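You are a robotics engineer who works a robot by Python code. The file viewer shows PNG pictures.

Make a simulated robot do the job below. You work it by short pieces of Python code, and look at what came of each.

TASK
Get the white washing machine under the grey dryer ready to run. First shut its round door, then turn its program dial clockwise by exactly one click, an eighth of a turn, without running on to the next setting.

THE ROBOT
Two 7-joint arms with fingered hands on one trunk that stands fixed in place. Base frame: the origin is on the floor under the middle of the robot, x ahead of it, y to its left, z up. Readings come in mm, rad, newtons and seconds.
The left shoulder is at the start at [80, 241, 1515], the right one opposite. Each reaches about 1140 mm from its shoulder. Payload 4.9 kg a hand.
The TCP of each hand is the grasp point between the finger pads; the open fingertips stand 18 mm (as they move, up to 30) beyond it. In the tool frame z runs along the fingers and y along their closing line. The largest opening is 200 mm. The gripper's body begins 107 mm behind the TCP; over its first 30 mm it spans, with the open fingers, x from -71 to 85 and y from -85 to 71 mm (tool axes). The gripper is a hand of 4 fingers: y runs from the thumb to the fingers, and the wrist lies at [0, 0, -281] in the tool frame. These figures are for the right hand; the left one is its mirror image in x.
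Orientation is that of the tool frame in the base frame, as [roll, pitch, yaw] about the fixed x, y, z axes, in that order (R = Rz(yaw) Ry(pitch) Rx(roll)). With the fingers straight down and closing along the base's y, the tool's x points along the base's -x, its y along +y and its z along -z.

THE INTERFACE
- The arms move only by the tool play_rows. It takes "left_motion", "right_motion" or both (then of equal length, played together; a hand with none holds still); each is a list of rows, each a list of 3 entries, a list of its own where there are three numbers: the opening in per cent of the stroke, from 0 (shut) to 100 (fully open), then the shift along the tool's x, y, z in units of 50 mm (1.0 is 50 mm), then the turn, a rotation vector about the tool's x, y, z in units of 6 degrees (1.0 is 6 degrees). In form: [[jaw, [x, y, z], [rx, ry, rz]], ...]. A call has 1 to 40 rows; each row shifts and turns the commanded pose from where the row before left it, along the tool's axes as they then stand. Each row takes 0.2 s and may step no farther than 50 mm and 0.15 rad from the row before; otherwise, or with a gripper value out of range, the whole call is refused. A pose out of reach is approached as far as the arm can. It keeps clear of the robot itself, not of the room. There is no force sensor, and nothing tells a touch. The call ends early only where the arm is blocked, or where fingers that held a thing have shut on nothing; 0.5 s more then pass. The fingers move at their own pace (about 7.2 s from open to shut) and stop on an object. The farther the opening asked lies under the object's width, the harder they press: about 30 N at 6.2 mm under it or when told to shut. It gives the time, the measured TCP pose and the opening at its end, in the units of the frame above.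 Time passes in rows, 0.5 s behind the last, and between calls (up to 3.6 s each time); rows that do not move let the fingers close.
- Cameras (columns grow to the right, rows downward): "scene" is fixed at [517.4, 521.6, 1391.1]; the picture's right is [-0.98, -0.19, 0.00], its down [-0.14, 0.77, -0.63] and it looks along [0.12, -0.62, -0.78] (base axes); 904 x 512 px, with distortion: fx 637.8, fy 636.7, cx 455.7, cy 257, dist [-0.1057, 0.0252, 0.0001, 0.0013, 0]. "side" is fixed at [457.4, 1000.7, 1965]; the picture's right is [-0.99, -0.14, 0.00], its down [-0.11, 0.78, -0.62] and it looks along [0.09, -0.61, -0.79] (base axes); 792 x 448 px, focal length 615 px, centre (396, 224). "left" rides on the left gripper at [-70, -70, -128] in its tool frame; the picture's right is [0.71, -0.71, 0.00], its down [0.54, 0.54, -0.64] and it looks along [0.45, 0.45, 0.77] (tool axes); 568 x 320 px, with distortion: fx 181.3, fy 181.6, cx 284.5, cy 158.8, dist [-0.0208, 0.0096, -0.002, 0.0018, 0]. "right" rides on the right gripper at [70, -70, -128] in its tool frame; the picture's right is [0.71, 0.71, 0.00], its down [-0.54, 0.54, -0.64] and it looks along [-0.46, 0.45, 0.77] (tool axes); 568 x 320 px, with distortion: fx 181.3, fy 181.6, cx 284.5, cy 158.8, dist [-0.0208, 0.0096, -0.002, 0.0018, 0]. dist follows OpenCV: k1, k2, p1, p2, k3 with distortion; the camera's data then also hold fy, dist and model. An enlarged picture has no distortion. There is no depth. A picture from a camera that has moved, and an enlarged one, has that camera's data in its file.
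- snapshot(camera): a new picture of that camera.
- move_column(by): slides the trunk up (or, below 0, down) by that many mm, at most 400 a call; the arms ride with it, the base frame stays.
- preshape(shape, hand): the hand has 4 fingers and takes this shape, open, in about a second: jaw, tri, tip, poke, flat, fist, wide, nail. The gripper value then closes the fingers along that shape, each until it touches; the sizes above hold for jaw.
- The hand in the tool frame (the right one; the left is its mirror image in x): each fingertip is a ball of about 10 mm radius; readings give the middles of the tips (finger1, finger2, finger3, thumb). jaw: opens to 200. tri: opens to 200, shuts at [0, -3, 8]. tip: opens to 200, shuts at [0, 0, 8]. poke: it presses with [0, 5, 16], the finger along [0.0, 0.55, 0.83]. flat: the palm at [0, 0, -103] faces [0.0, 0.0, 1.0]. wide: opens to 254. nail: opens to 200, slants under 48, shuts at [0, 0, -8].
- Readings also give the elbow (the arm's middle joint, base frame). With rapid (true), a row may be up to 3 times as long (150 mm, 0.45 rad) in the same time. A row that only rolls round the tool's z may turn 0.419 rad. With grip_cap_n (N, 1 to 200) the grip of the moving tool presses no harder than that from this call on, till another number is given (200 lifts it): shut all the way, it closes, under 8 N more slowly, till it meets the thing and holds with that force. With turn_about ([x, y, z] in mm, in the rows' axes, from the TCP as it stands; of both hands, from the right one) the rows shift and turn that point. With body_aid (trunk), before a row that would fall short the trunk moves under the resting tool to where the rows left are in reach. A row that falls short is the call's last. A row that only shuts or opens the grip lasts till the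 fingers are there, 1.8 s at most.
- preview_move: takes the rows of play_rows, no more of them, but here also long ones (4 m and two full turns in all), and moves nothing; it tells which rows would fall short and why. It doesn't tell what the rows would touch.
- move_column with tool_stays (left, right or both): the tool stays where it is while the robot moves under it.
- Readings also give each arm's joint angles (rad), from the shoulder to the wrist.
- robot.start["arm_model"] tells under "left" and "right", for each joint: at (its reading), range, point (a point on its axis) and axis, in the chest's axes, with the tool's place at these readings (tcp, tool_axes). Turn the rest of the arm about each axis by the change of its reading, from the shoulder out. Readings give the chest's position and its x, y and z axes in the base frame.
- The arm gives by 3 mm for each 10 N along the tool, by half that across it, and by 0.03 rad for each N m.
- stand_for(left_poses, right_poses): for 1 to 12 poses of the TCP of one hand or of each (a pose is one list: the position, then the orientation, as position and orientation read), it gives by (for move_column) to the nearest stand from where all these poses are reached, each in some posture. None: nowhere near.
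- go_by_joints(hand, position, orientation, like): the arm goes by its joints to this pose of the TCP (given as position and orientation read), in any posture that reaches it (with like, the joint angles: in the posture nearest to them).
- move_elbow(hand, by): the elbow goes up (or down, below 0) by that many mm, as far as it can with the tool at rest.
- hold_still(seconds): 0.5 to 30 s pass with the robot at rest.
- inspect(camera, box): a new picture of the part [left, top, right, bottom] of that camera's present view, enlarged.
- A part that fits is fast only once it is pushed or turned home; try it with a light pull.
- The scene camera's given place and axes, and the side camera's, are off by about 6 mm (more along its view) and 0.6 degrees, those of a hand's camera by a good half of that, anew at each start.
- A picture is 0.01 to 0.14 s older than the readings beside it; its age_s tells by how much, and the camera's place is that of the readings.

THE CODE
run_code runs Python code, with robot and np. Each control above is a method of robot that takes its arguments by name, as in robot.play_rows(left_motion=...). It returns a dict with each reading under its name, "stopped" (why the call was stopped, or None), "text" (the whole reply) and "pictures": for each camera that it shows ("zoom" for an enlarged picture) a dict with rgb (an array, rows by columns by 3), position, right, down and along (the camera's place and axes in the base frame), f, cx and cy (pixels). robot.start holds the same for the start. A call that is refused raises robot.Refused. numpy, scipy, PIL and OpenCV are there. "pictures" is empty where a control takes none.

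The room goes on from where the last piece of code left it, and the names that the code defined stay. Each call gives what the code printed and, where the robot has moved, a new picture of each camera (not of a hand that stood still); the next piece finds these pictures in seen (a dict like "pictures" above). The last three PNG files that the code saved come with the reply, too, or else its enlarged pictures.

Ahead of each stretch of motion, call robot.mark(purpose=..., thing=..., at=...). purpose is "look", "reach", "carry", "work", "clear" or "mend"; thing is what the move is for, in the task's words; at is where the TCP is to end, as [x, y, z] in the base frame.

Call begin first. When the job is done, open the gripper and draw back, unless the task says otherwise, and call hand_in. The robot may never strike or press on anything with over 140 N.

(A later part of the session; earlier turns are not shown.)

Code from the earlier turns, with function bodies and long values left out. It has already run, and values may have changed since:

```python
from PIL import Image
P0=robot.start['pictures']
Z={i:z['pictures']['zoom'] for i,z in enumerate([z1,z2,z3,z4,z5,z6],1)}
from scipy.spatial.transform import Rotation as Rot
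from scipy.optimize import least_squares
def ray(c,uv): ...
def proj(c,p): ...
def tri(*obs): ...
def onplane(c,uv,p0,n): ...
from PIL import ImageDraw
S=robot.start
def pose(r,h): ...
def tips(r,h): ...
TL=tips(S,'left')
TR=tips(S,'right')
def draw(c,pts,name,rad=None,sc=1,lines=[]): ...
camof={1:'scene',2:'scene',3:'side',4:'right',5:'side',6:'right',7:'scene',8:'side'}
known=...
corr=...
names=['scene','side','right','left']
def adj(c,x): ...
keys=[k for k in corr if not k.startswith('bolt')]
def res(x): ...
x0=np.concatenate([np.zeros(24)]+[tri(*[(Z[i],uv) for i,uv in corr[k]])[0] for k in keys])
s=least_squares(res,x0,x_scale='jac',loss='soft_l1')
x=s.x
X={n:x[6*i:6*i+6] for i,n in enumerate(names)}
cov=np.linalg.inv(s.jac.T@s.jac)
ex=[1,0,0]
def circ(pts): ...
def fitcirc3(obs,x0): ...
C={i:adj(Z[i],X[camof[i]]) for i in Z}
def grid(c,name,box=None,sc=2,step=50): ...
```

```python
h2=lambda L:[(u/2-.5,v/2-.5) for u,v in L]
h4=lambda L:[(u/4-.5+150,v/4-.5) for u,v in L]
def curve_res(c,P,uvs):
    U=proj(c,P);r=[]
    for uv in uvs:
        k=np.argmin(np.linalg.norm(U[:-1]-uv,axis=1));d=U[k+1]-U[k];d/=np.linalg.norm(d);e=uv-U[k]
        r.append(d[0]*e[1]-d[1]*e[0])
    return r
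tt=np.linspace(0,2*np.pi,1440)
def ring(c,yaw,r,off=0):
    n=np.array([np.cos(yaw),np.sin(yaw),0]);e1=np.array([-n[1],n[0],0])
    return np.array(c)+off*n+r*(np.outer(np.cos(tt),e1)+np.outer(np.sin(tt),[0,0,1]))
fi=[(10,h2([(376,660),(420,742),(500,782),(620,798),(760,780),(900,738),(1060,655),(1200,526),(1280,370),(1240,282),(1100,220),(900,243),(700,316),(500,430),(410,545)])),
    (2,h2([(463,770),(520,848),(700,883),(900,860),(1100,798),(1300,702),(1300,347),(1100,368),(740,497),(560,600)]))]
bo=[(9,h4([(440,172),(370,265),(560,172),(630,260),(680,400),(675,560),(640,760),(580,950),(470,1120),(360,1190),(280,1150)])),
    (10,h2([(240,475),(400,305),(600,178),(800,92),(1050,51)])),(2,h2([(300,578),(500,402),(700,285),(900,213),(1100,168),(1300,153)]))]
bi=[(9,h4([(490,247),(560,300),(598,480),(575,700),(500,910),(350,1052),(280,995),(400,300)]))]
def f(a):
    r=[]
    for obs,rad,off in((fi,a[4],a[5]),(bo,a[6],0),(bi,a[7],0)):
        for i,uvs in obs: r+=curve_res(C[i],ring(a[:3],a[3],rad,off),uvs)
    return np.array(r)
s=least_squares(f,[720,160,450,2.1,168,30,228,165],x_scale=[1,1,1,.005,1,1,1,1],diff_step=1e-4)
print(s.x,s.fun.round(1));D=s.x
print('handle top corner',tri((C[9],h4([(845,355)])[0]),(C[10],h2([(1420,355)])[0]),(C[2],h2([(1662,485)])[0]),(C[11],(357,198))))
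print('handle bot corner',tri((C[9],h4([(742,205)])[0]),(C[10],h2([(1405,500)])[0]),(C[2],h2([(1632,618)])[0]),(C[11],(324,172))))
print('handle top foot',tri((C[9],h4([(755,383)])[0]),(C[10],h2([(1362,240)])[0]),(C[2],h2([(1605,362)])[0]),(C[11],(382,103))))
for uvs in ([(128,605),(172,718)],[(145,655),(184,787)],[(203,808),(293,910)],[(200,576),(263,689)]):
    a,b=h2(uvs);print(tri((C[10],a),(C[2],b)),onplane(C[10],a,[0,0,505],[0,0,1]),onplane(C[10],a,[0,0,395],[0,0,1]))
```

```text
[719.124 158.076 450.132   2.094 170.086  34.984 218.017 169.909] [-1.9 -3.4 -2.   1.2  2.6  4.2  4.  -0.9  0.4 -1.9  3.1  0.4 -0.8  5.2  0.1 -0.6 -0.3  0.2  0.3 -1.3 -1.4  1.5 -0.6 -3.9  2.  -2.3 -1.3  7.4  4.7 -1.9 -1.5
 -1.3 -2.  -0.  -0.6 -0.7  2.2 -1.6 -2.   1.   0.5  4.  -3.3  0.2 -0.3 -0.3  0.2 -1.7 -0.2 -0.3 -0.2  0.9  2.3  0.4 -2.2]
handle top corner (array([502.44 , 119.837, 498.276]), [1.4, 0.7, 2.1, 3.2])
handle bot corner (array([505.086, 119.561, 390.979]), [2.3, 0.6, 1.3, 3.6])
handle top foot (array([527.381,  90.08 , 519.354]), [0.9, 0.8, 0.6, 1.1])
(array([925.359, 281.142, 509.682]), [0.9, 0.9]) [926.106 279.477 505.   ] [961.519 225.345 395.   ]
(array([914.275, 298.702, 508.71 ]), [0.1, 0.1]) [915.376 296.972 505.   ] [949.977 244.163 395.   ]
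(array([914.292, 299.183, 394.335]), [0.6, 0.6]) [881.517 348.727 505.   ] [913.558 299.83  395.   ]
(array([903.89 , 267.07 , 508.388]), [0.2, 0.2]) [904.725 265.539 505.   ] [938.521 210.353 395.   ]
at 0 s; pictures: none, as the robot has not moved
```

```python
from scipy.spatial.transform import Slerp
rad=np.radians
def toolR(yaw,down,roll=0):
    B=np.array([[0,0,1],[0,1,0],[-1,0,0]],float) # x->-Z, y->Y, z->X
    return Rot.from_euler('z',rad(yaw)).as_matrix()@Rot.from_euler('y',rad(down)).as_matrix()@B@Rot.from_euler('z',rad(roll)).as_matrix()
def eul(R): return list(Rot.from_matrix(R).as_euler('xyz'))
def mkrows(p,R,poses,jaws):
    rows=[]
    if np.isscalar(jaws): jaws=[jaws]*len(poses)
    for (q,Q),j in zip(poses,jaws):
        d=R.T@(q-p);w=Rot.from_matrix(R.T@Q).as_rotvec()
        rows.append([float(j),[float(a) for a in d/50],[float(a) for a in w/rad(6)]]);p,R=q,Q
    return rows
def stats(rows): return len(rows),max(np.linalg.norm(r[1]) for r in rows)*50,max(np.linalg.norm(r[2]) for r in rows)*rad(6)
def ease(n,a=.25):
    t=(np.arange(n)+.5)/n;v=np.minimum(1,np.minimum(t,1-t)/a);return np.cumsum(v)/v.sum()
def bez(ps,s):
    ps=[np.array(p,float) for p in ps]
    while len(ps)>1: ps=[a+(b-a)*s for a,b in zip(ps,ps[1:])]
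    return ps[0]
def slerp(R,Q,s): return R@Rot.from_rotvec(Rot.from_matrix(R.T@Q).as_rotvec()*s).as_matrix()
H=np.array([914,285,0.])
def doorpt(ang,u,n,z):
    p=np.array([D[0],D[1],z])+u*np.array([-.866,-.5,0])+n*np.array([-.5,.866,0])
    return H+Rot.from_euler('z',rad(60-ang)).apply(p-H)
def pushpose(ang,gap=0):
    return doorpt(ang,142,42+20+gap,450+127+6),toolR(-8-ang*0.7,20,0)
for a in(66,60,30,0):print(a,pushpose(a)[0])
print(doorpt(0,0,0,450))
pl=[list(pushpose(a)[0])+eul(pushpose(a)[1]) for a in(66,40,20,0,-3)]
pl+=[[900,55,780]+eul(toolR(0,0.1,r)) for r in(-20,25)]+[[780,55,780]+eul(toolR(0,0.1,25))]
print(robot.stand_for(left_poses=[[float(a) for a in p] for p in pl])['text'])
# own kinematics
M=S['arm_model']['left']
def fk(q,M=M):
    R=np.eye(3);t=np.zeros(3);pts=[]
    for a,a0,p,ax in zip(q,M['at'],M['point'],M['axis']):
        p=np.array(p);pts.append(R@p+t);Q=Rot.from_rotvec(np.array(ax)*(a-a0)).as_matrix()
        t=t+R@(p-Q@p);R=R@Q
    return R@np.array(M['tcp'])+t,R@np.array(M['tool_axes']).T,pts
def ik(p,R,chest,q0):
    lo,hi=np.array(M['range']).T
    def f(q):
        a,B,_=fk(q);return np.r_[a+chest-p,300*Rot.from_matrix(B.T@R).as_rotvec(),1.0*(q-q0)]
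    s=least_squares(f,np.clip(q0,lo+1e-3,hi-1e-3),bounds=(lo,hi));return s.x,np.linalg.norm(s.fun[:6])
ch=np.array(S['chest position'])+[0,0,-330];q=np.array(M['at'])
for P in pl:
    q,e=ik(np.array(P[:3]),Rot.from_euler('xyz',P[3:]).as_matrix(),ch,q);print(q,round(e,1),fk(q)[2][3]+ch)
p0,R0=pose(S,'left');pa,Ra=pushpose(68)
poses=[(bez([p0,pa+[0,0,300]],s),slerp(R0,Ra,s)) for s in ease(24)]
rows=mkrows(p0,R0,poses,0);print(stats(rows));print(robot.preview_move(left_motion=rows)['text'])
```

```text
66 [551.987 178.022 583.   ]
60 [565.152 140.768 583.   ]
30 [684.005 -14.333 583.   ]
0 [864.485 -89.227 583.   ]
[926.482  52.77  450.   ]
by: -500.0
[ 0.291 -0.229  0.121  1.749  1.25  -1.353  0.031] 0.0 [ 21.689 227.389 739.317]
[ 0.25  -0.255 -0.307  1.76   0.963 -0.636  0.412] 0.0 [ 12.728 209.632 741.465]
[ 0.029  0.007 -0.467  1.52  -0.158 -0.312  1.744] 0.0 [122.713 222.731 737.57 ]
[-0.276  0.375 -0.374  1.062 -0.972 -0.49   2.799] 0.0 [269.717 171.189 782.916]
[-0.306  0.439 -0.367  0.964 -1.034 -0.513  2.9  ] 0.0 [291.97  158.253 796.69 ]
[-0.539  0.265  0.265  1.453 -1.17  -0.307  3.002] 0.1 [220.949 169.629 763.64 ]
[-0.447  0.26   0.147  1.453 -1.174 -0.332  2.25 ] 0.0 [223.752 178.863 763.135]
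[-0.506  0.006  0.089  1.766 -1.138 -0.462  2.23 ] 0.0 [122.044 222.127 737.535]
(24, np.float64(2.3626463784208087), np.float64(0.08449139950770945))
every row is in reach
left fingertips at the last pose, as now bent (base frame): [[573.0, 154.0, 983.0], [642.0, 247.0, 880.0], [530.0, 216.0, 776.0], [461.0, 123.0, 880.0]]
at 0 s; pictures: scene, side
```

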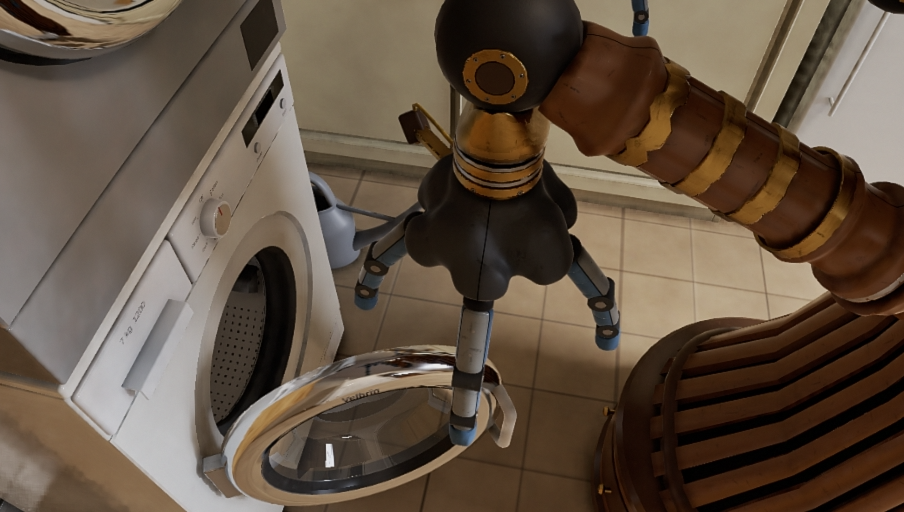

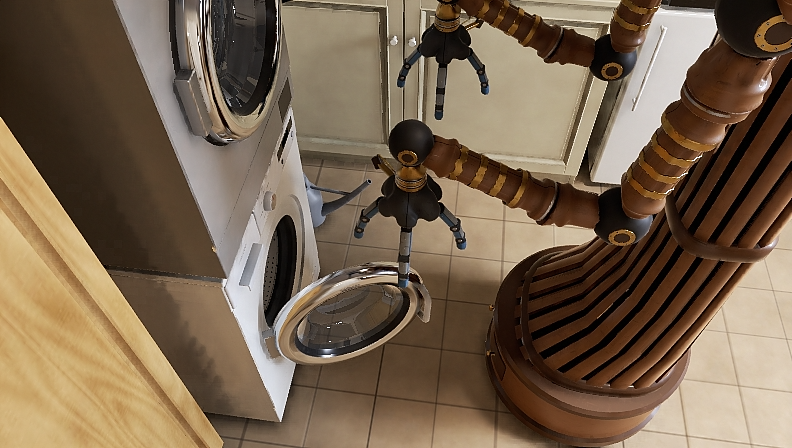

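```python
fl=lambda P:[float(a) for a in P]
for P in pl: print(np.round(P,2),robot.stand_for(left_poses=[fl(P)])['text'])
def pushpose(ang,gap=0):
    return doorpt(ang,135,42+20+gap,450+135+6),toolR(-15-ang*0.4,25,22),
pl=[list(pushpose(a)[0])+eul(pushpose(a)[1]) for a in(68,40,20,0,-3)]
pl+=[[900,55,780]+eul(toolR(0,0.1,r)) for r in(22,67)]+[[780,55,780]+eul(toolR(0,0.1,67))]
for P in pl: print(np.round(P,2),robot.stand_for(left_poses=[fl(P)])['text'])
print(robot.stand_for(left_poses=[fl(p) for p in pl])['text'])
for dz in(-280,-330):
  ch=np.array(S['chest position'])+[0,0,dz];q=np.array(M['at'])
  for P in pl:
    q,e=ik(np.array(P[:3]),Rot.from_euler('xyz',P[3:]).as_matrix(),ch,q);print(q,round(e,1),fk(q)[2][3]+ch)
```

```text
[551.99 178.02 583.    -3.14   1.22   2.2 ] by: -300.0
[635.52  30.15 583.    -3.14   1.22   2.51] by: -300.0
[739.48 -49.72 583.     3.14   1.22   2.76] by: -400.0
[864.49 -89.23 583.    -3.14   1.22   3.  ] by: -500.0
[884.14 -91.31 583.     3.14   1.22   3.04] by: -500.0
[900.    55.   780.    -1.58   1.22  -1.58] by: -400.0
[900.    55.   780.     1.57   1.13   1.57] by: -400.0
[780.    55.   780.     1.57   1.13   1.57] by: -300.0
[554.96 193.34 591.     2.46   1.     1.64] by: -200.0
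[640.02  35.52 591.     2.46   1.     1.84] by: -300.0
[741.87 -43.15 591.     2.46   1.     1.98] by: -300.0
[864.48 -82.23 591.     2.46   1.     2.12] by: -500.0
[883.77 -84.32 591.     2.46   1.     2.14] by: -500.0
[900.    55.   780.     1.58   1.19   1.58] by: -400.0
[900.    55.   780.     1.57   0.4    1.57] by: -400.0
[780.    55.   780.     1.57   0.4    1.57] by: -300.0
by: -500.0
[ 0.248 -0.309  0.111  1.767  1.168 -1.093 -0.277] 0.0 [-13.18 220.88 795.58]
[ 0.254 -0.244 -0.35   1.7    0.77  -0.545  0.213] 0.0 [ 17.322 208.734 790.848]
[-0.011  0.037 -0.414  1.442 -0.042 -0.344  1.251] 0.0 [136.163 222.904 789.036]
[-0.384  0.367 -0.1    1.002 -0.629 -0.308  1.92 ] 0.0 [264.737 161.74  832.341]
[-0.416  0.426 -0.05   0.911 -0.728 -0.288  2.008] 0.0 [284.208 148.372 844.76 ]
[-0.284  0.26  -0.062  1.329 -1.49  -0.346  2.69 ] 0.0 [229.872 194.19  813.301]
[-0.266  0.261 -0.087  1.329 -1.485 -0.351  1.907] 0.0 [230.522 195.974 813.34 ]
[-0.298  0.001 -0.119  1.651 -1.379 -0.426  1.765] 0.0 [120.156 223.244 787.318]
[ 0.212 -0.327  0.138  1.901  1.124 -1.133 -0.153] 0.0 [-21.946 223.611 747.433]
[ 0.222 -0.258 -0.331  1.834  0.64  -0.628  0.369] 0.0 [ 10.665 210.29  741.741]
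[ 0.033  0.021 -0.45   1.58  -0.022 -0.468  1.222] 0.0 [129.197 223.687 738.192]
[-0.26   0.342 -0.274  1.174 -0.459 -0.444  1.802] 0.0 [260.186 181.097 777.   ]
[-0.287  0.394 -0.248  1.096 -0.513 -0.432  1.867] 0.0 [278.852 171.303 787.33 ]
[-0.236  0.259 -0.123  1.453 -1.172 -0.385  2.367] 0.0 [230.711 199.216 763.079]
[-0.156  0.263 -0.224  1.453 -1.17  -0.406  1.604] 0.0 [233.643 206.927 763.452]
[-0.175  0.006 -0.244  1.766 -1.138 -0.464  1.499] 0.0 [122.364 222.864 737.533]
at 0 s; pictures: scene, side
```

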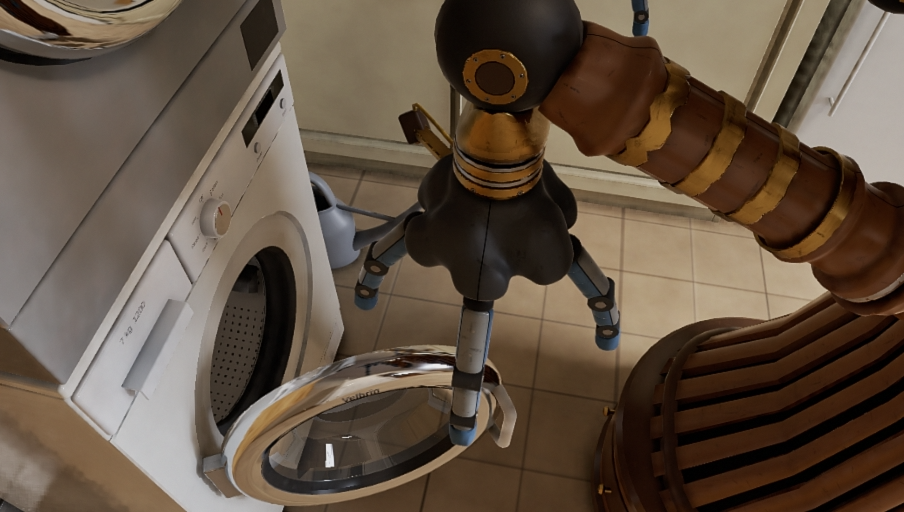

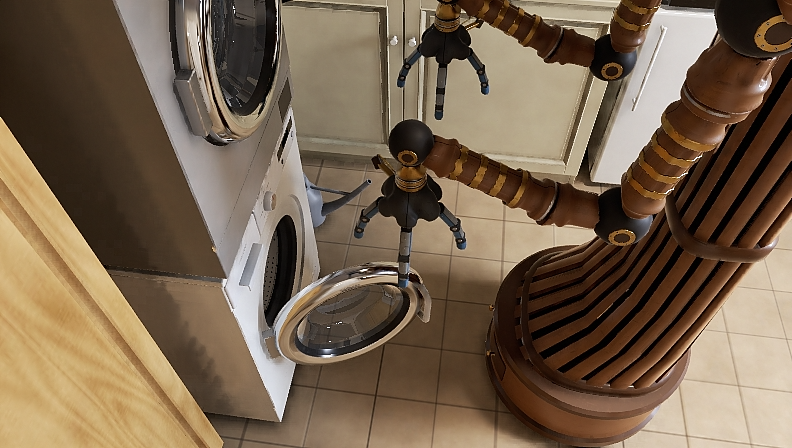

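```python
def pushpose(ang,gap=0):
    return doorpt(ang,132,42+20+gap,580),toolR(-10-ang*0.55,20,30)
up=np.array([0,0,340.])
seq=[pushpose(a) for a in(68,60,50,40,30,20,10,0,-4)]+[(np.array([800,-20,680.]),toolR(-5,10,30)),(np.array([850,55,780.]),toolR(0,0,30)),(np.array([903,55,780.]),toolR(0,0,30)),(np.array([903,55,780.]),toolR(0,0,75)),(np.array([780,55,780.]),toolR(0,0,75))]
rows=mkrows(p0,R0,[(p+up,R) for p,R in seq],0)
r=robot.preview_move(left_motion=rows);print(r['text'])
ch=np.array(S['chest position'])-up;q=np.array(M['at'])
for p,R in seq:
    q,e=ik(p,R,ch,q);print(p,q,round(e,1),fk(q)[2][3]+ch,fk(q)[2][5]+ch)
L=[ring(D[:3],D[3],187,42),[doorpt(a,132,42,583) for a in range(60,-1,-3)],ring([926.5,52.8,450],np.pi,220)]
draw(C['sc'],[doorpt(60,132,42,583)],'a.png',10,1,L);draw(C[4],[doorpt(60,132,42,583)],'b.png',10,2,L)
```

```text
every row is in reach
left fingertips at the last pose, as now bent (base frame): [[787.0, -51.0, 1148.0], [787.0, 84.0, 1226.0], [787.0, 162.0, 1091.0], [787.0, 27.0, 1013.0]]
[557.746 194.468 580.   ] [ 0.287 -0.272  0.129  1.801  1.248 -1.247 -0.442] 0.0 [  3.248 222.563 732.316] [379.219 388.643 676.014]
[573.812 145.768 580.   ] [ 0.268 -0.316  0.008  1.838  1.194 -1.044 -0.367] 0.0 [-14.13  214.163 736.132] [380.908 325.676 675.997]
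[603.158  88.81  580.   ] [ 0.252 -0.318 -0.153  1.836  1.075 -0.799 -0.235] 0.0 [-14.506 208.847 736.562] [393.898 249.4   676.   ]
[641.948  37.813 580.   ] [ 0.268 -0.267 -0.335  1.783  0.878 -0.578 -0.016] 0.0 [  8.233 205.842 732.456] [418.26  177.605 676.003]
[689.005  -5.673 580.   ] [ 0.373 -0.169 -0.592  1.684  0.532 -0.404  0.374] 0.0 [ 51.616 203.515 727.692] [452.946 112.034 676.006]
[742.898 -40.327 580.   ] [ 0.258  0.004 -0.683  1.541 -0.165 -0.33   1.227] 0.0 [121.434 223.577 727.417] [496.643  54.213 676.021]
[801.99  -65.096 580.   ] [-0.001  0.183 -0.568  1.355 -0.64  -0.402  1.846] 0.0 [197.483 217.795 741.307] [547.802   5.373 676.018]
[864.485 -79.227 580.   ] [-0.152  0.362 -0.507  1.118 -0.867 -0.474  2.195] 0.0 [268.741 191.246 769.519] [604.707 -33.459 676.004]
[890.013 -81.794 580.   ] [-0.199  0.439 -0.489  1.003 -0.938 -0.493  2.316] 0.0 [296.486 176.985 785.667] [628.667 -46.036 675.995]
[800. -20. 680.] [-0.097  0.112 -0.438  1.553 -0.993 -0.518  2.11 ] 0.0 [166.991 214.257 734.404] [524.61    4.049 728.73 ]
[850.  55. 780.] [-0.034  0.162 -0.379  1.615 -1.095 -0.462  2.162] 0.0 [191.334 221.147 739.535] [569.297  54.958 779.991]
[903.  55. 780.] [-0.046  0.28  -0.366  1.465 -1.126 -0.442  2.241] 0.0 [241.569 217.953 755.684] [622.296  54.958 779.989]
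[903.  55. 780.] [ 0.041  0.291 -0.482  1.465 -1.121 -0.468  1.484] 0.0 [245.827 227.741 756.936] [622.299  54.97  779.97 ]
[780.  55. 780.] [ 0.053  0.009 -0.474  1.787 -1.102 -0.476  1.32 ] 0.0 [123.817 223.454 727.647] [499.298  54.973 779.983]
at 0 s; pictures: scene, side, a.png, b.png
```

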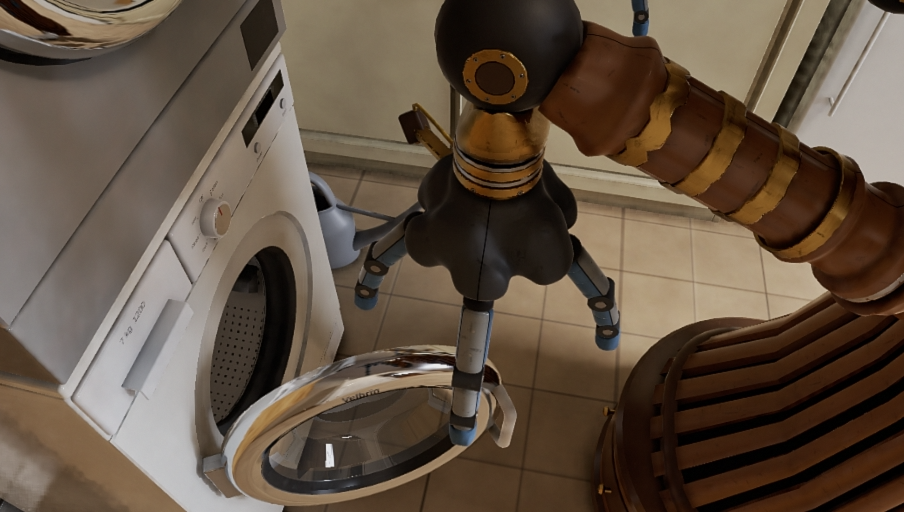

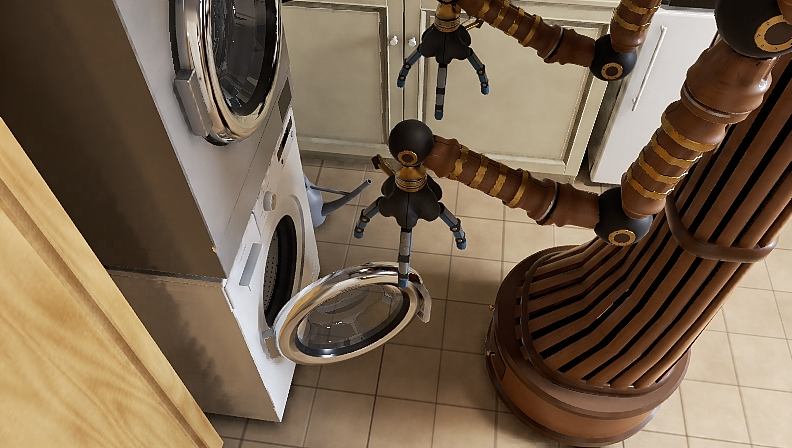

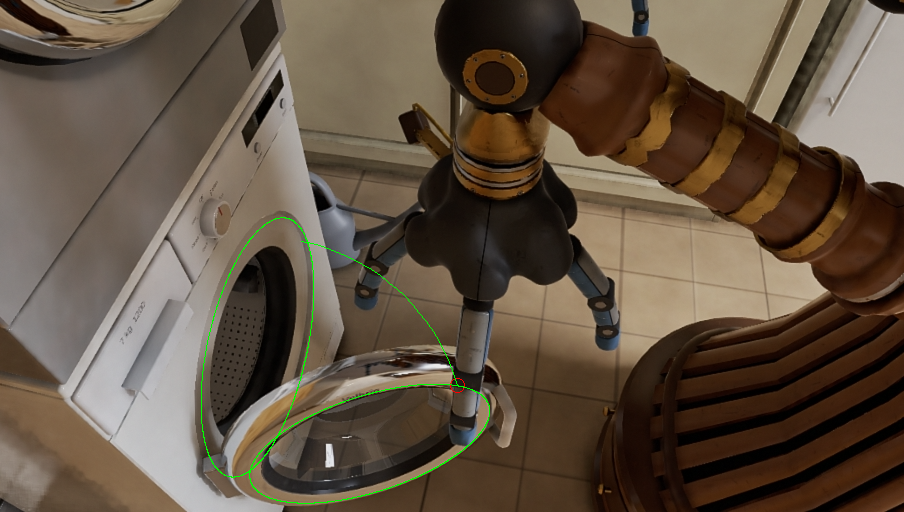

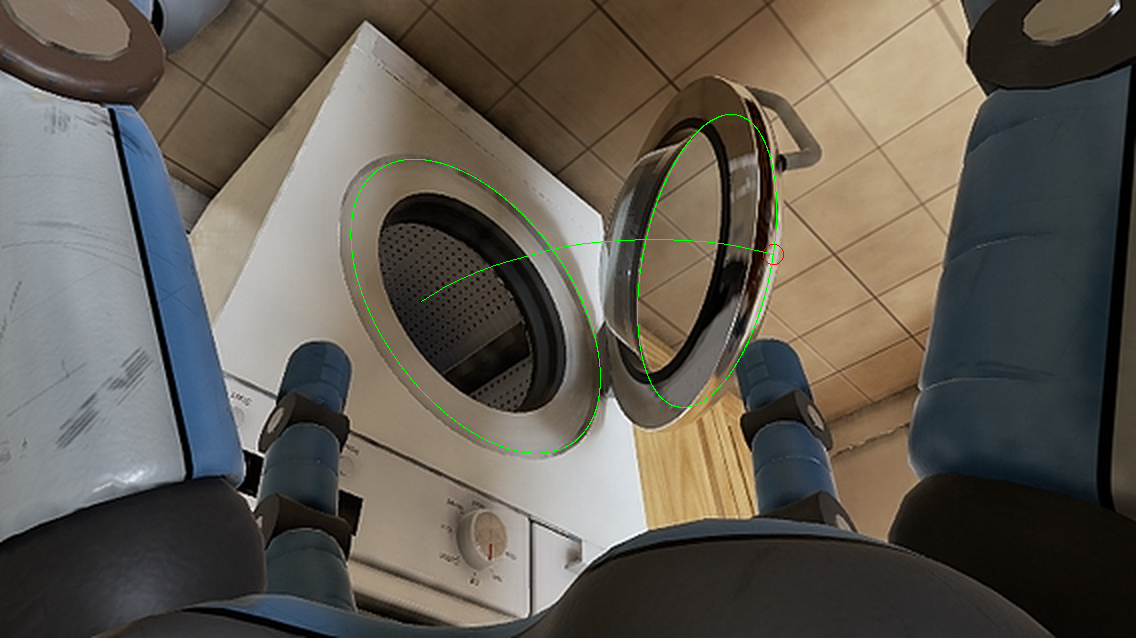

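```python
def pushpose(ang,gap=0):
    return doorpt(ang,132,42+20+gap,580),toolR(-10-ang*0.45,20,30)
pa,Ra=pushpose(67)
robot.mark(purpose='reach',thing='round door of the washing machine',at=fl(pa))
poses=[(bez([p0,pa+up],s),slerp(R0,Ra,s)) for s in ease(24)]
r=robot.play_rows(left_motion=mkrows(p0,R0,poses,0));print(r['stopped'],r['left_position'],r['left_gripper_width'],r['left_fingertips'],r['left_joint angles'])
if r['stopped'] is None and np.linalg.norm(np.array(r['left_position'])-pa-up)<8 and r['left_gripper_width']<90:
    r=robot.move_column(by=-340)
print(r['text']);print(pa,eul(Ra))
```

```text
None [558.1, 189.8, 919.7] 31.3 [[-25.2, 0.0, 9.1], [-0.8, 24.8, 8.7], [26.0, 0.2, 8.9], [0.0, -26.5, 7.9]] [-0.171, -0.382, 0.372, 1.862, 1.311, -0.906, -0.328]
time: 11.2
left_position: [557.3, 189.8, 579.7]
left_orientation: [2.202, 0.947, 1.407]
left_gripper_width: 7.3
left_shape: jaw
left_fingertips: [[-11.0, -0.8, 8.1], [0.9, 11.5, 8.0], [12.1, -2.6, 7.9], [0.3, -14.4, 7.6]]
left_joint angles: [-0.185, -0.384, 0.38, 1.861, 1.314, -0.901, -0.328]
left_elbow: [-49.4, 279.8, 745.7]
right_position: [518.5, -272.3, 584.7]
right_orientation: [-3.141, -0.002, -3.14]
right_gripper_width: 199.7
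right_shape: jaw
right_fingertips: [[109.5, -0.3, 7.5], [0.3, 109.6, 7.9], [-109.8, 0.3, 7.9], [-0.6, -109.9, 7.8]]
right_joint angles: [0.049, 0.012, 0.026, 1.991, 0.0, -2.005, -1.646]
right_elbow: [124.9, -243.0, 728.4]
trunk travel left (down, up): [-193.0, 647.0]
chest position: [2.4, -0.3, 1175.5]
chest axes: [[1.0, 0.0, -0.002], [0.0, 1.0, -0.0002], [0.002, 0.0002, 1.0]]
[559.38  188.264 580.   ] [np.float64(2.2000292133839703), np.float64(0.9506573206628426), np.float64(1.4048563913783072)]
at 12 s; pictures: scene, right, left, side
```

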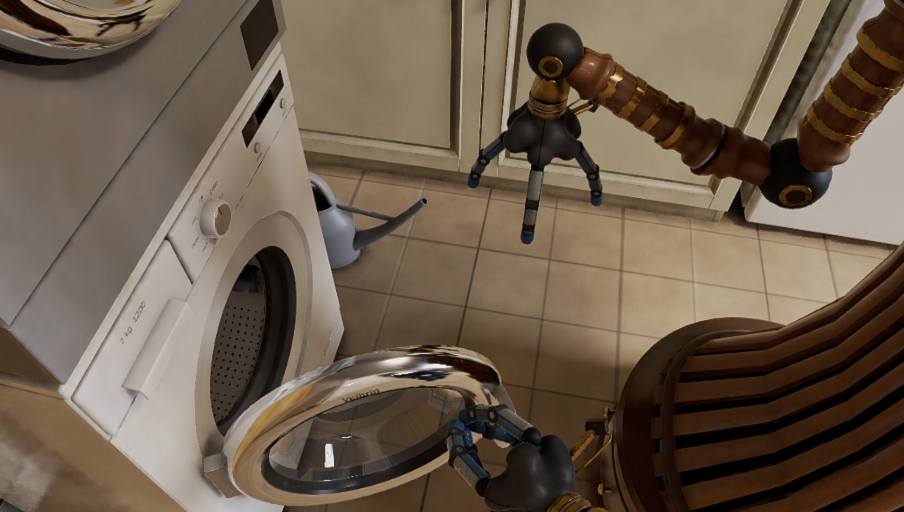

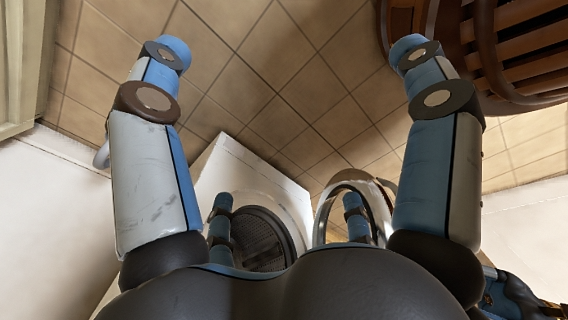

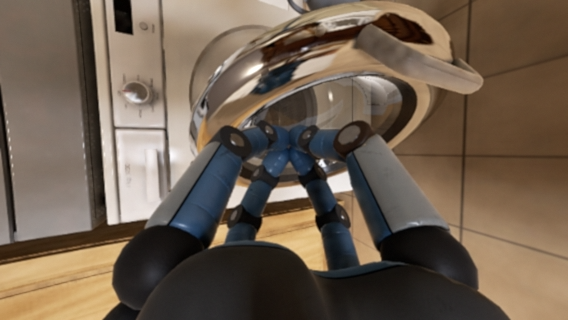

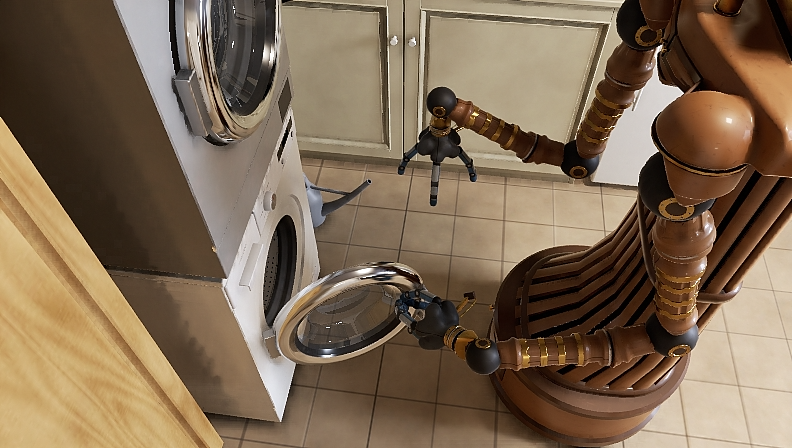

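```python
r1=r
Z[12]=robot.inspect(camera='left',box=[105,60,170,125])['pictures']['zoom'];camof[12]='left'
draw(Z[12],[[906.8,55.4,780.3],[926.4,76.3,801.2],[926.7,34.6,800.6]],'b.png',None,2)
L=[ring(D[:3],D[3],170,35),ring(D[:3],D[3],218,0)]
draw(seen['left'],[doorpt(60,132,42,583),[502.4,119.8,498.3],[505,119.6,391]],'a.png',8,2,L)
pc,Rc=pose(r,'left')
angs=67-ease(30,.15)*(67-2.0)
poses=[pushpose(a) for a in angs]
rows=mkrows(pc,Rc,poses,0);print(stats(rows),angs)
print(robot.preview_move(left_motion=rows)['text'])
```

```text
(30, np.float64(16.316195557058546), np.float64(0.019976431547283128)) [66.717 65.87  64.457 62.478 59.935 57.391 54.848 52.304 49.761 47.217 44.674 42.13  39.587 37.043 34.5   31.957 29.413 26.87  24.326 21.783 19.239 16.696
 14.152 11.609  9.065  6.522  4.543  3.13   2.283  2.   ]
every row is in reach
left fingertips at the last pose, as now bent (base frame): [[861.0, -86.0, 587.0], [863.0, -70.0, 583.0], [857.0, -75.0, 567.0], [854.0, -91.0, 572.0]]
at 15 s; pictures: scene, side, b.png, a.png
```

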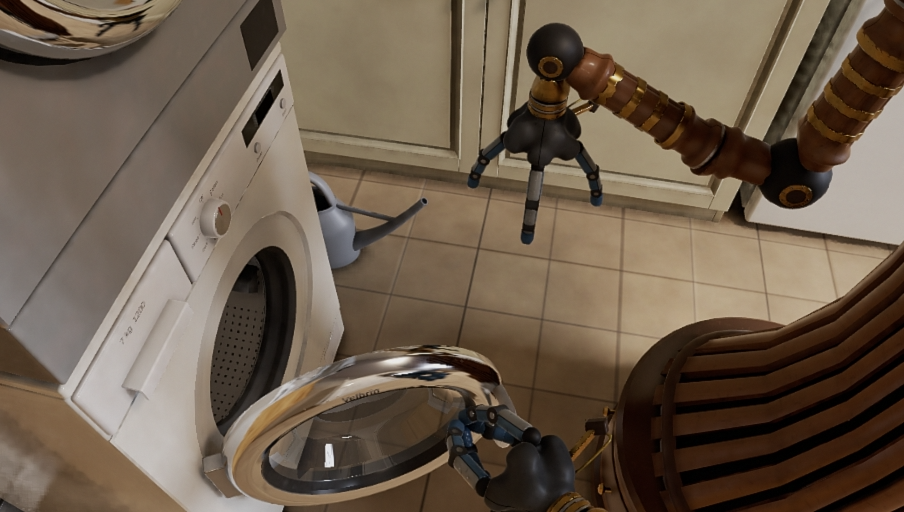

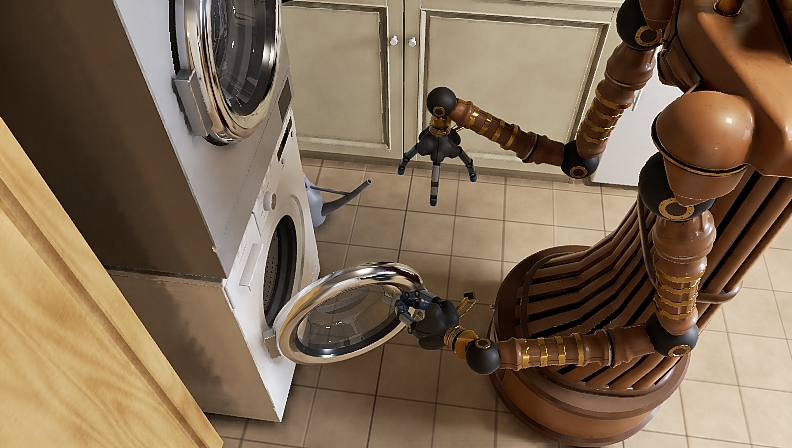

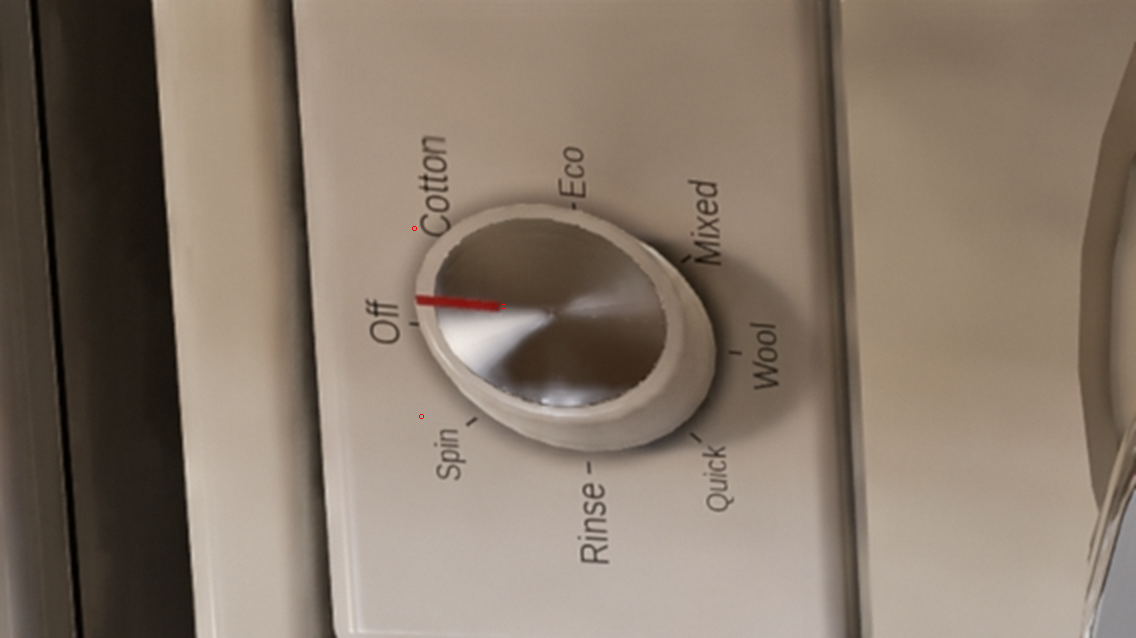

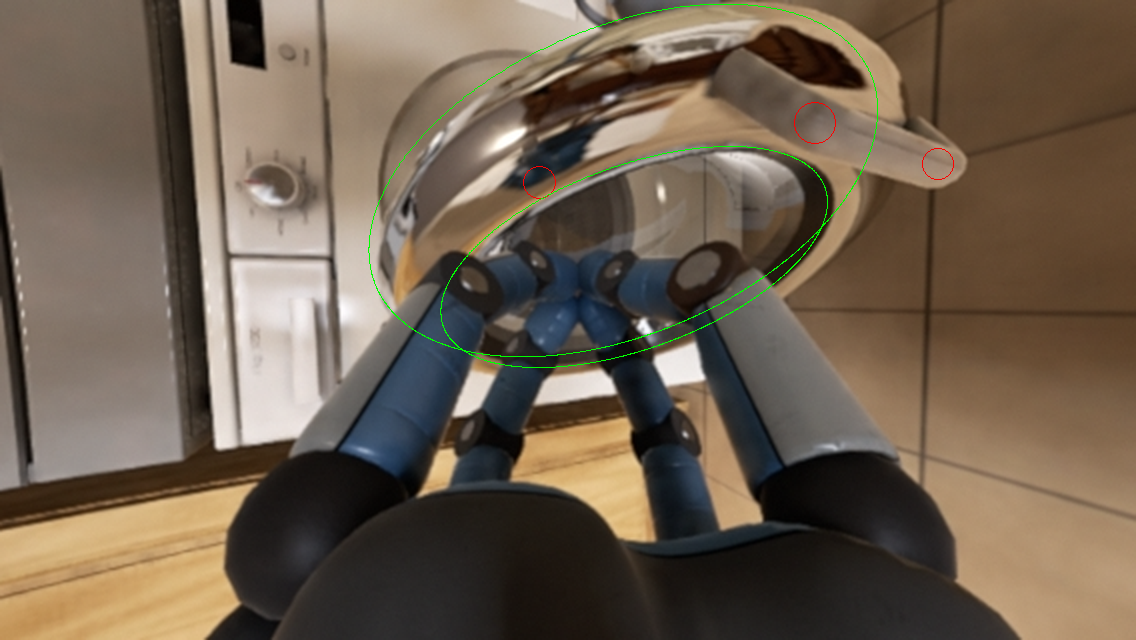

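```python
robot.mark(purpose='work',thing='round door of the washing machine',at=fl(pushpose(0)[0]))
r=robot.play_rows(left_motion=rows);pc,Rc=poses[-1]
def rep(r):
    p,R=pose(r,'left');print('t',r['time'],'stopped',r['stopped'],'pos',p,'err',p-pc,'rot err deg',np.degrees(Rot.from_matrix(Rc.T@R).as_rotvec()),'\n w',r['left_gripper_width'],r['left_fingertips'],'\n q',r['left_joint angles'],'chest',r['chest position'])
rep(r);r2=r
```

```text
t 22.9 stopped None pos [852.8 -77.4 580. ] err [ 0.996 -0.122  0.   ] rot err deg [ 0.111  0.22  -0.186] 
 w 8.4 [[-10.9, -0.9, 8.1], [-0.7, 10.7, 7.0], [12.3, -1.1, 7.2], [0.3, -15.0, 6.9]] 
 q [-0.108, 0.33, -0.546, 1.18, -0.824, -0.478, 2.142] chest [3.6, -0.6, 1176.1]
at 23 s; pictures: scene, left, side
```

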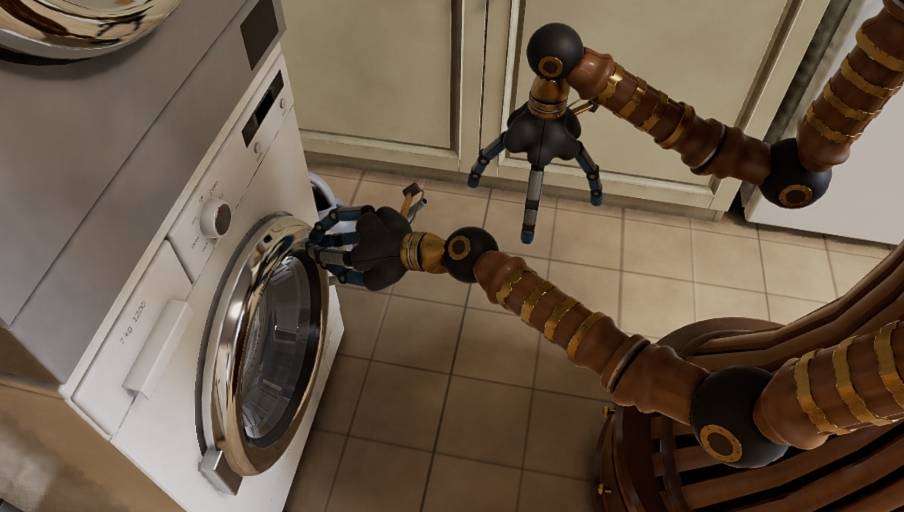

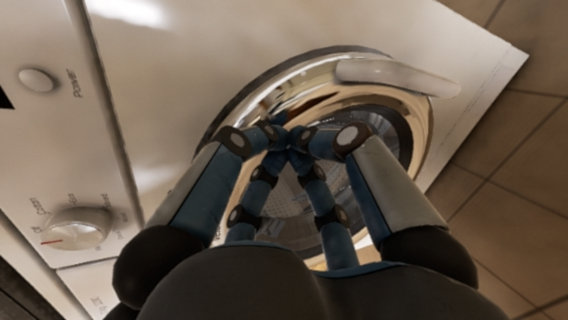

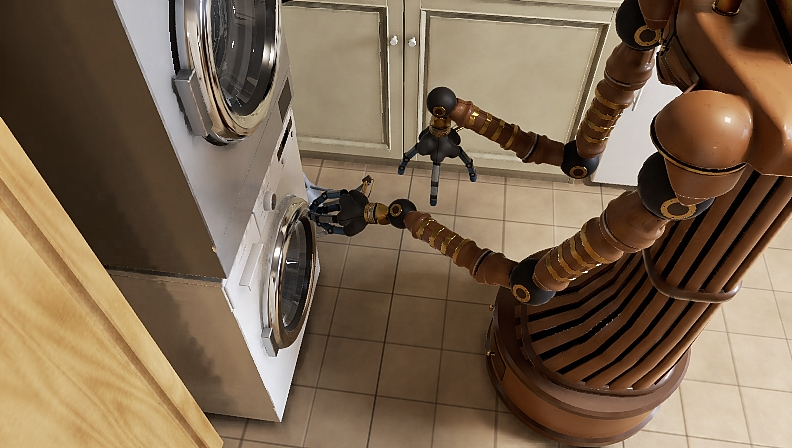

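```python
def zoom(k,cam,box):
    Z[k]=robot.inspect(camera=cam,box=box)['pictures']['zoom'];camof[k]=cam;C[k]=adj(Z[k],X[cam]);return Z[k]
zoom(13,'left',[10,175,150,275]);zoom(14,'side',[255,180,345,260]);zoom(15,'scene',[220,190,360,300])
grid(Z[13],'a.png');grid(Z[14],'b.png',sc=1);grid(Z[15],'c.png',sc=1)
```

```text
at 26 s; pictures: a.png, b.png, c.png
```

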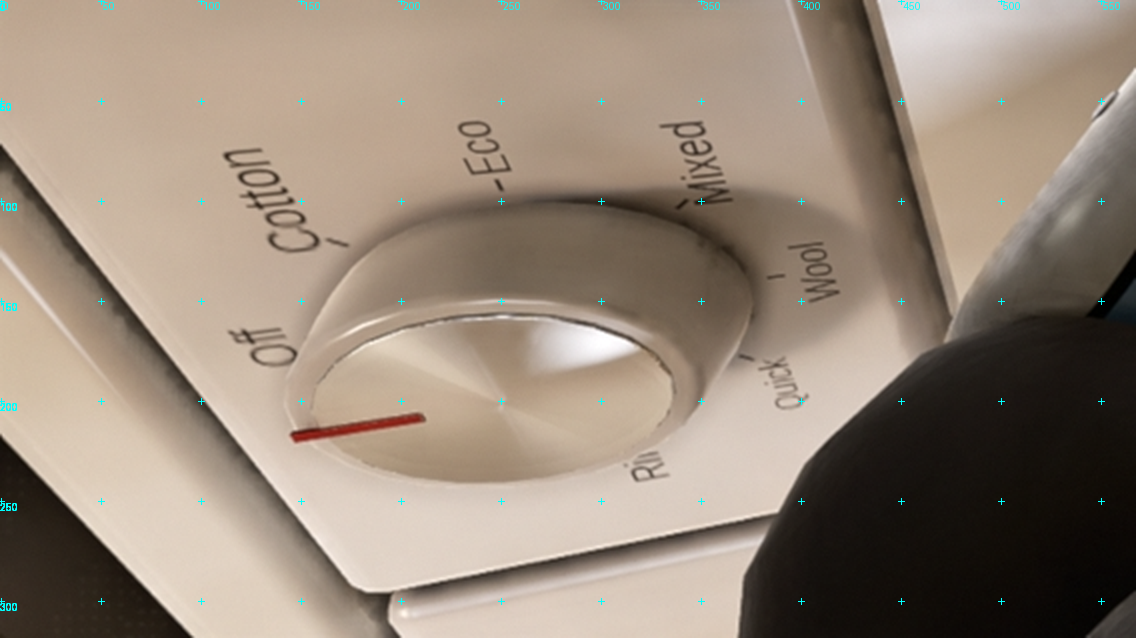

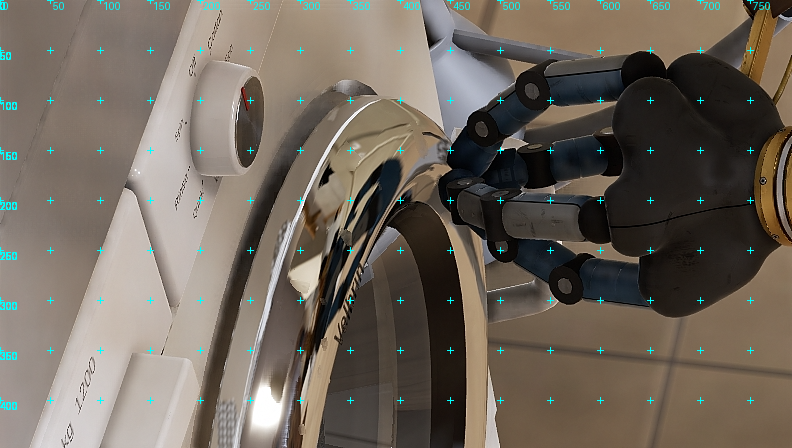

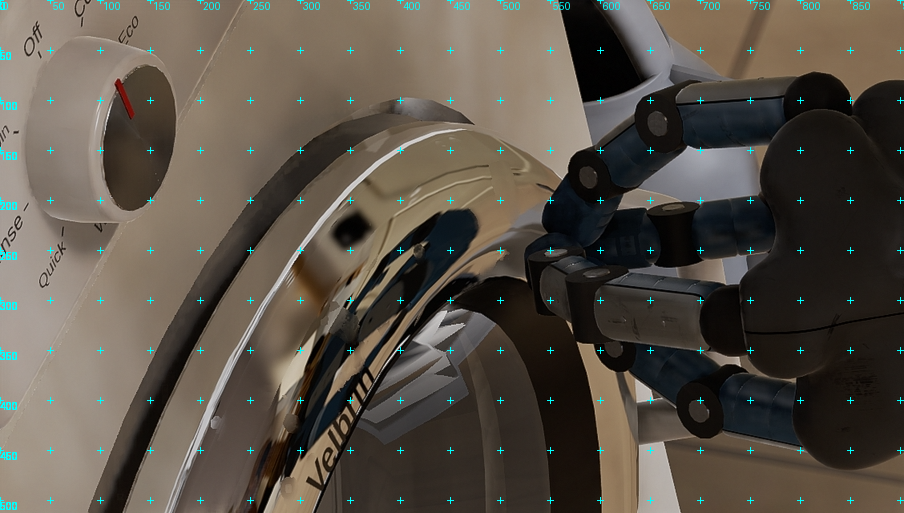

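```python
poses=[pushpose(a) for a in 2-ease(7,.2)*3.4]
r=robot.play_rows(left_motion=mkrows(pc,Rc,poses,0));pc,Rc=poses[-1];rep(r);r3=r
zoom(16,'side',[255,180,345,260]);zoom(17,'scene',[220,190,360,300])
grid(Z[16],'b.png',sc=1);grid(Z[17],'c.png',sc=1)
```

```text
t 30.2 stopped None pos [867.3 -81.6 580.4] err [-6.099 -1.272  0.4  ] rot err deg [0.091 0.135 0.019] 
 w 7.8 [[-10.0, -2.0, 6.9], [0.6, 10.3, 6.6], [11.4, -1.4, 8.3], [0.0, -13.6, 8.4]] 
 q [-0.15, 0.379, -0.527, 1.108, -0.874, -0.496, 2.22] chest [3.6, -0.2, 1175.6]
at 32 s; pictures: scene, left, side, b.png, c.png
```

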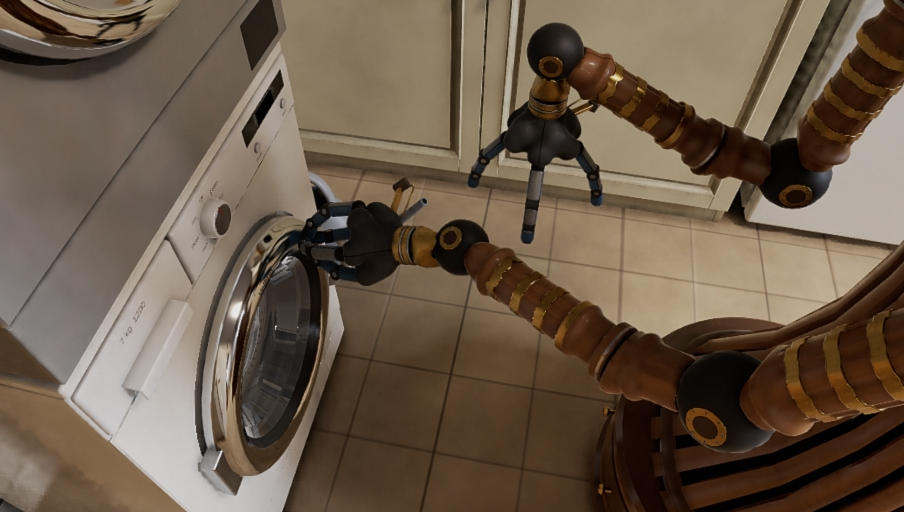

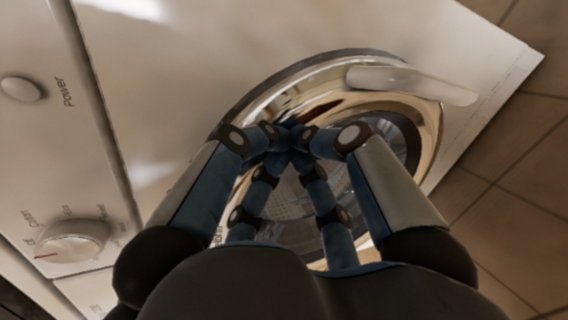

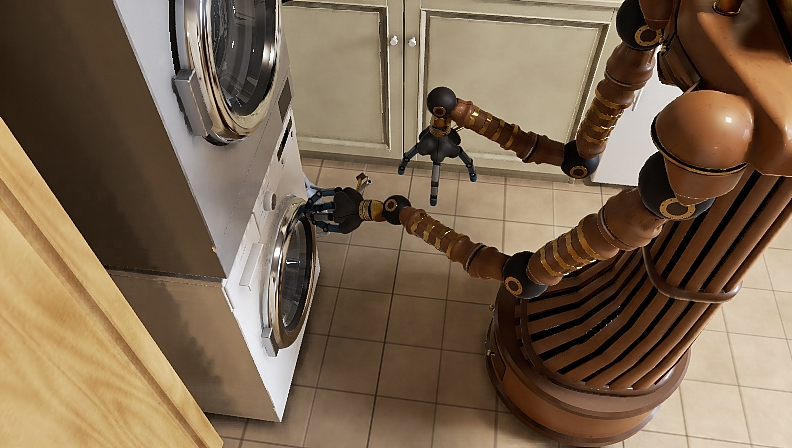

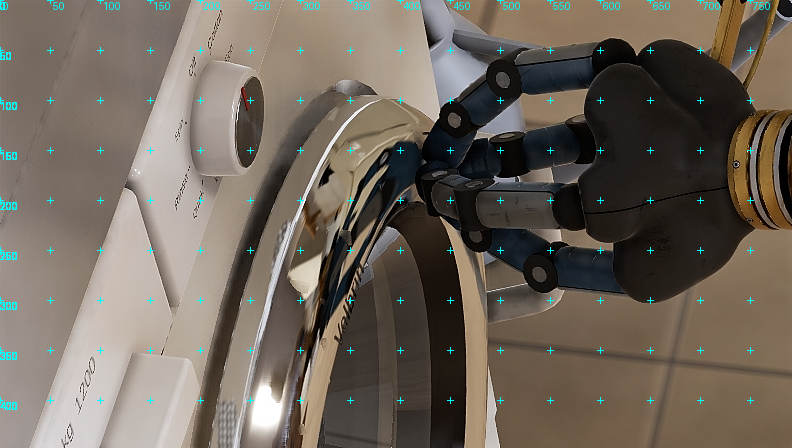

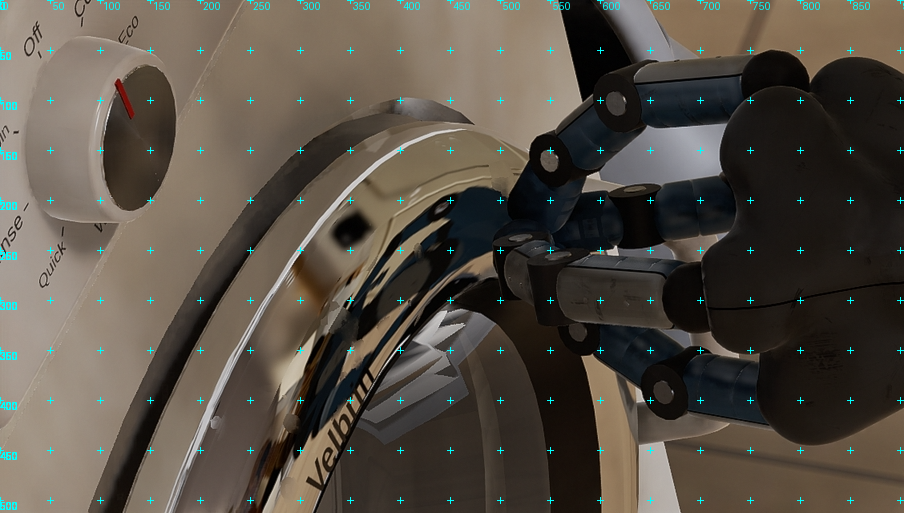

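```python
zoom(18,'scene',[180,200,350,505]);zoom(19,'side',[245,190,335,365]);zoom(20,'left',[200,20,500,190])
grid(Z[18],'a.png',[270,0,640,513],3);grid(Z[19],'b.png',[260,0,540,448],3);grid(Z[20],'c.png',sc=3)
```

```text
at 35 s; pictures: a.png, b.png, c.png
```

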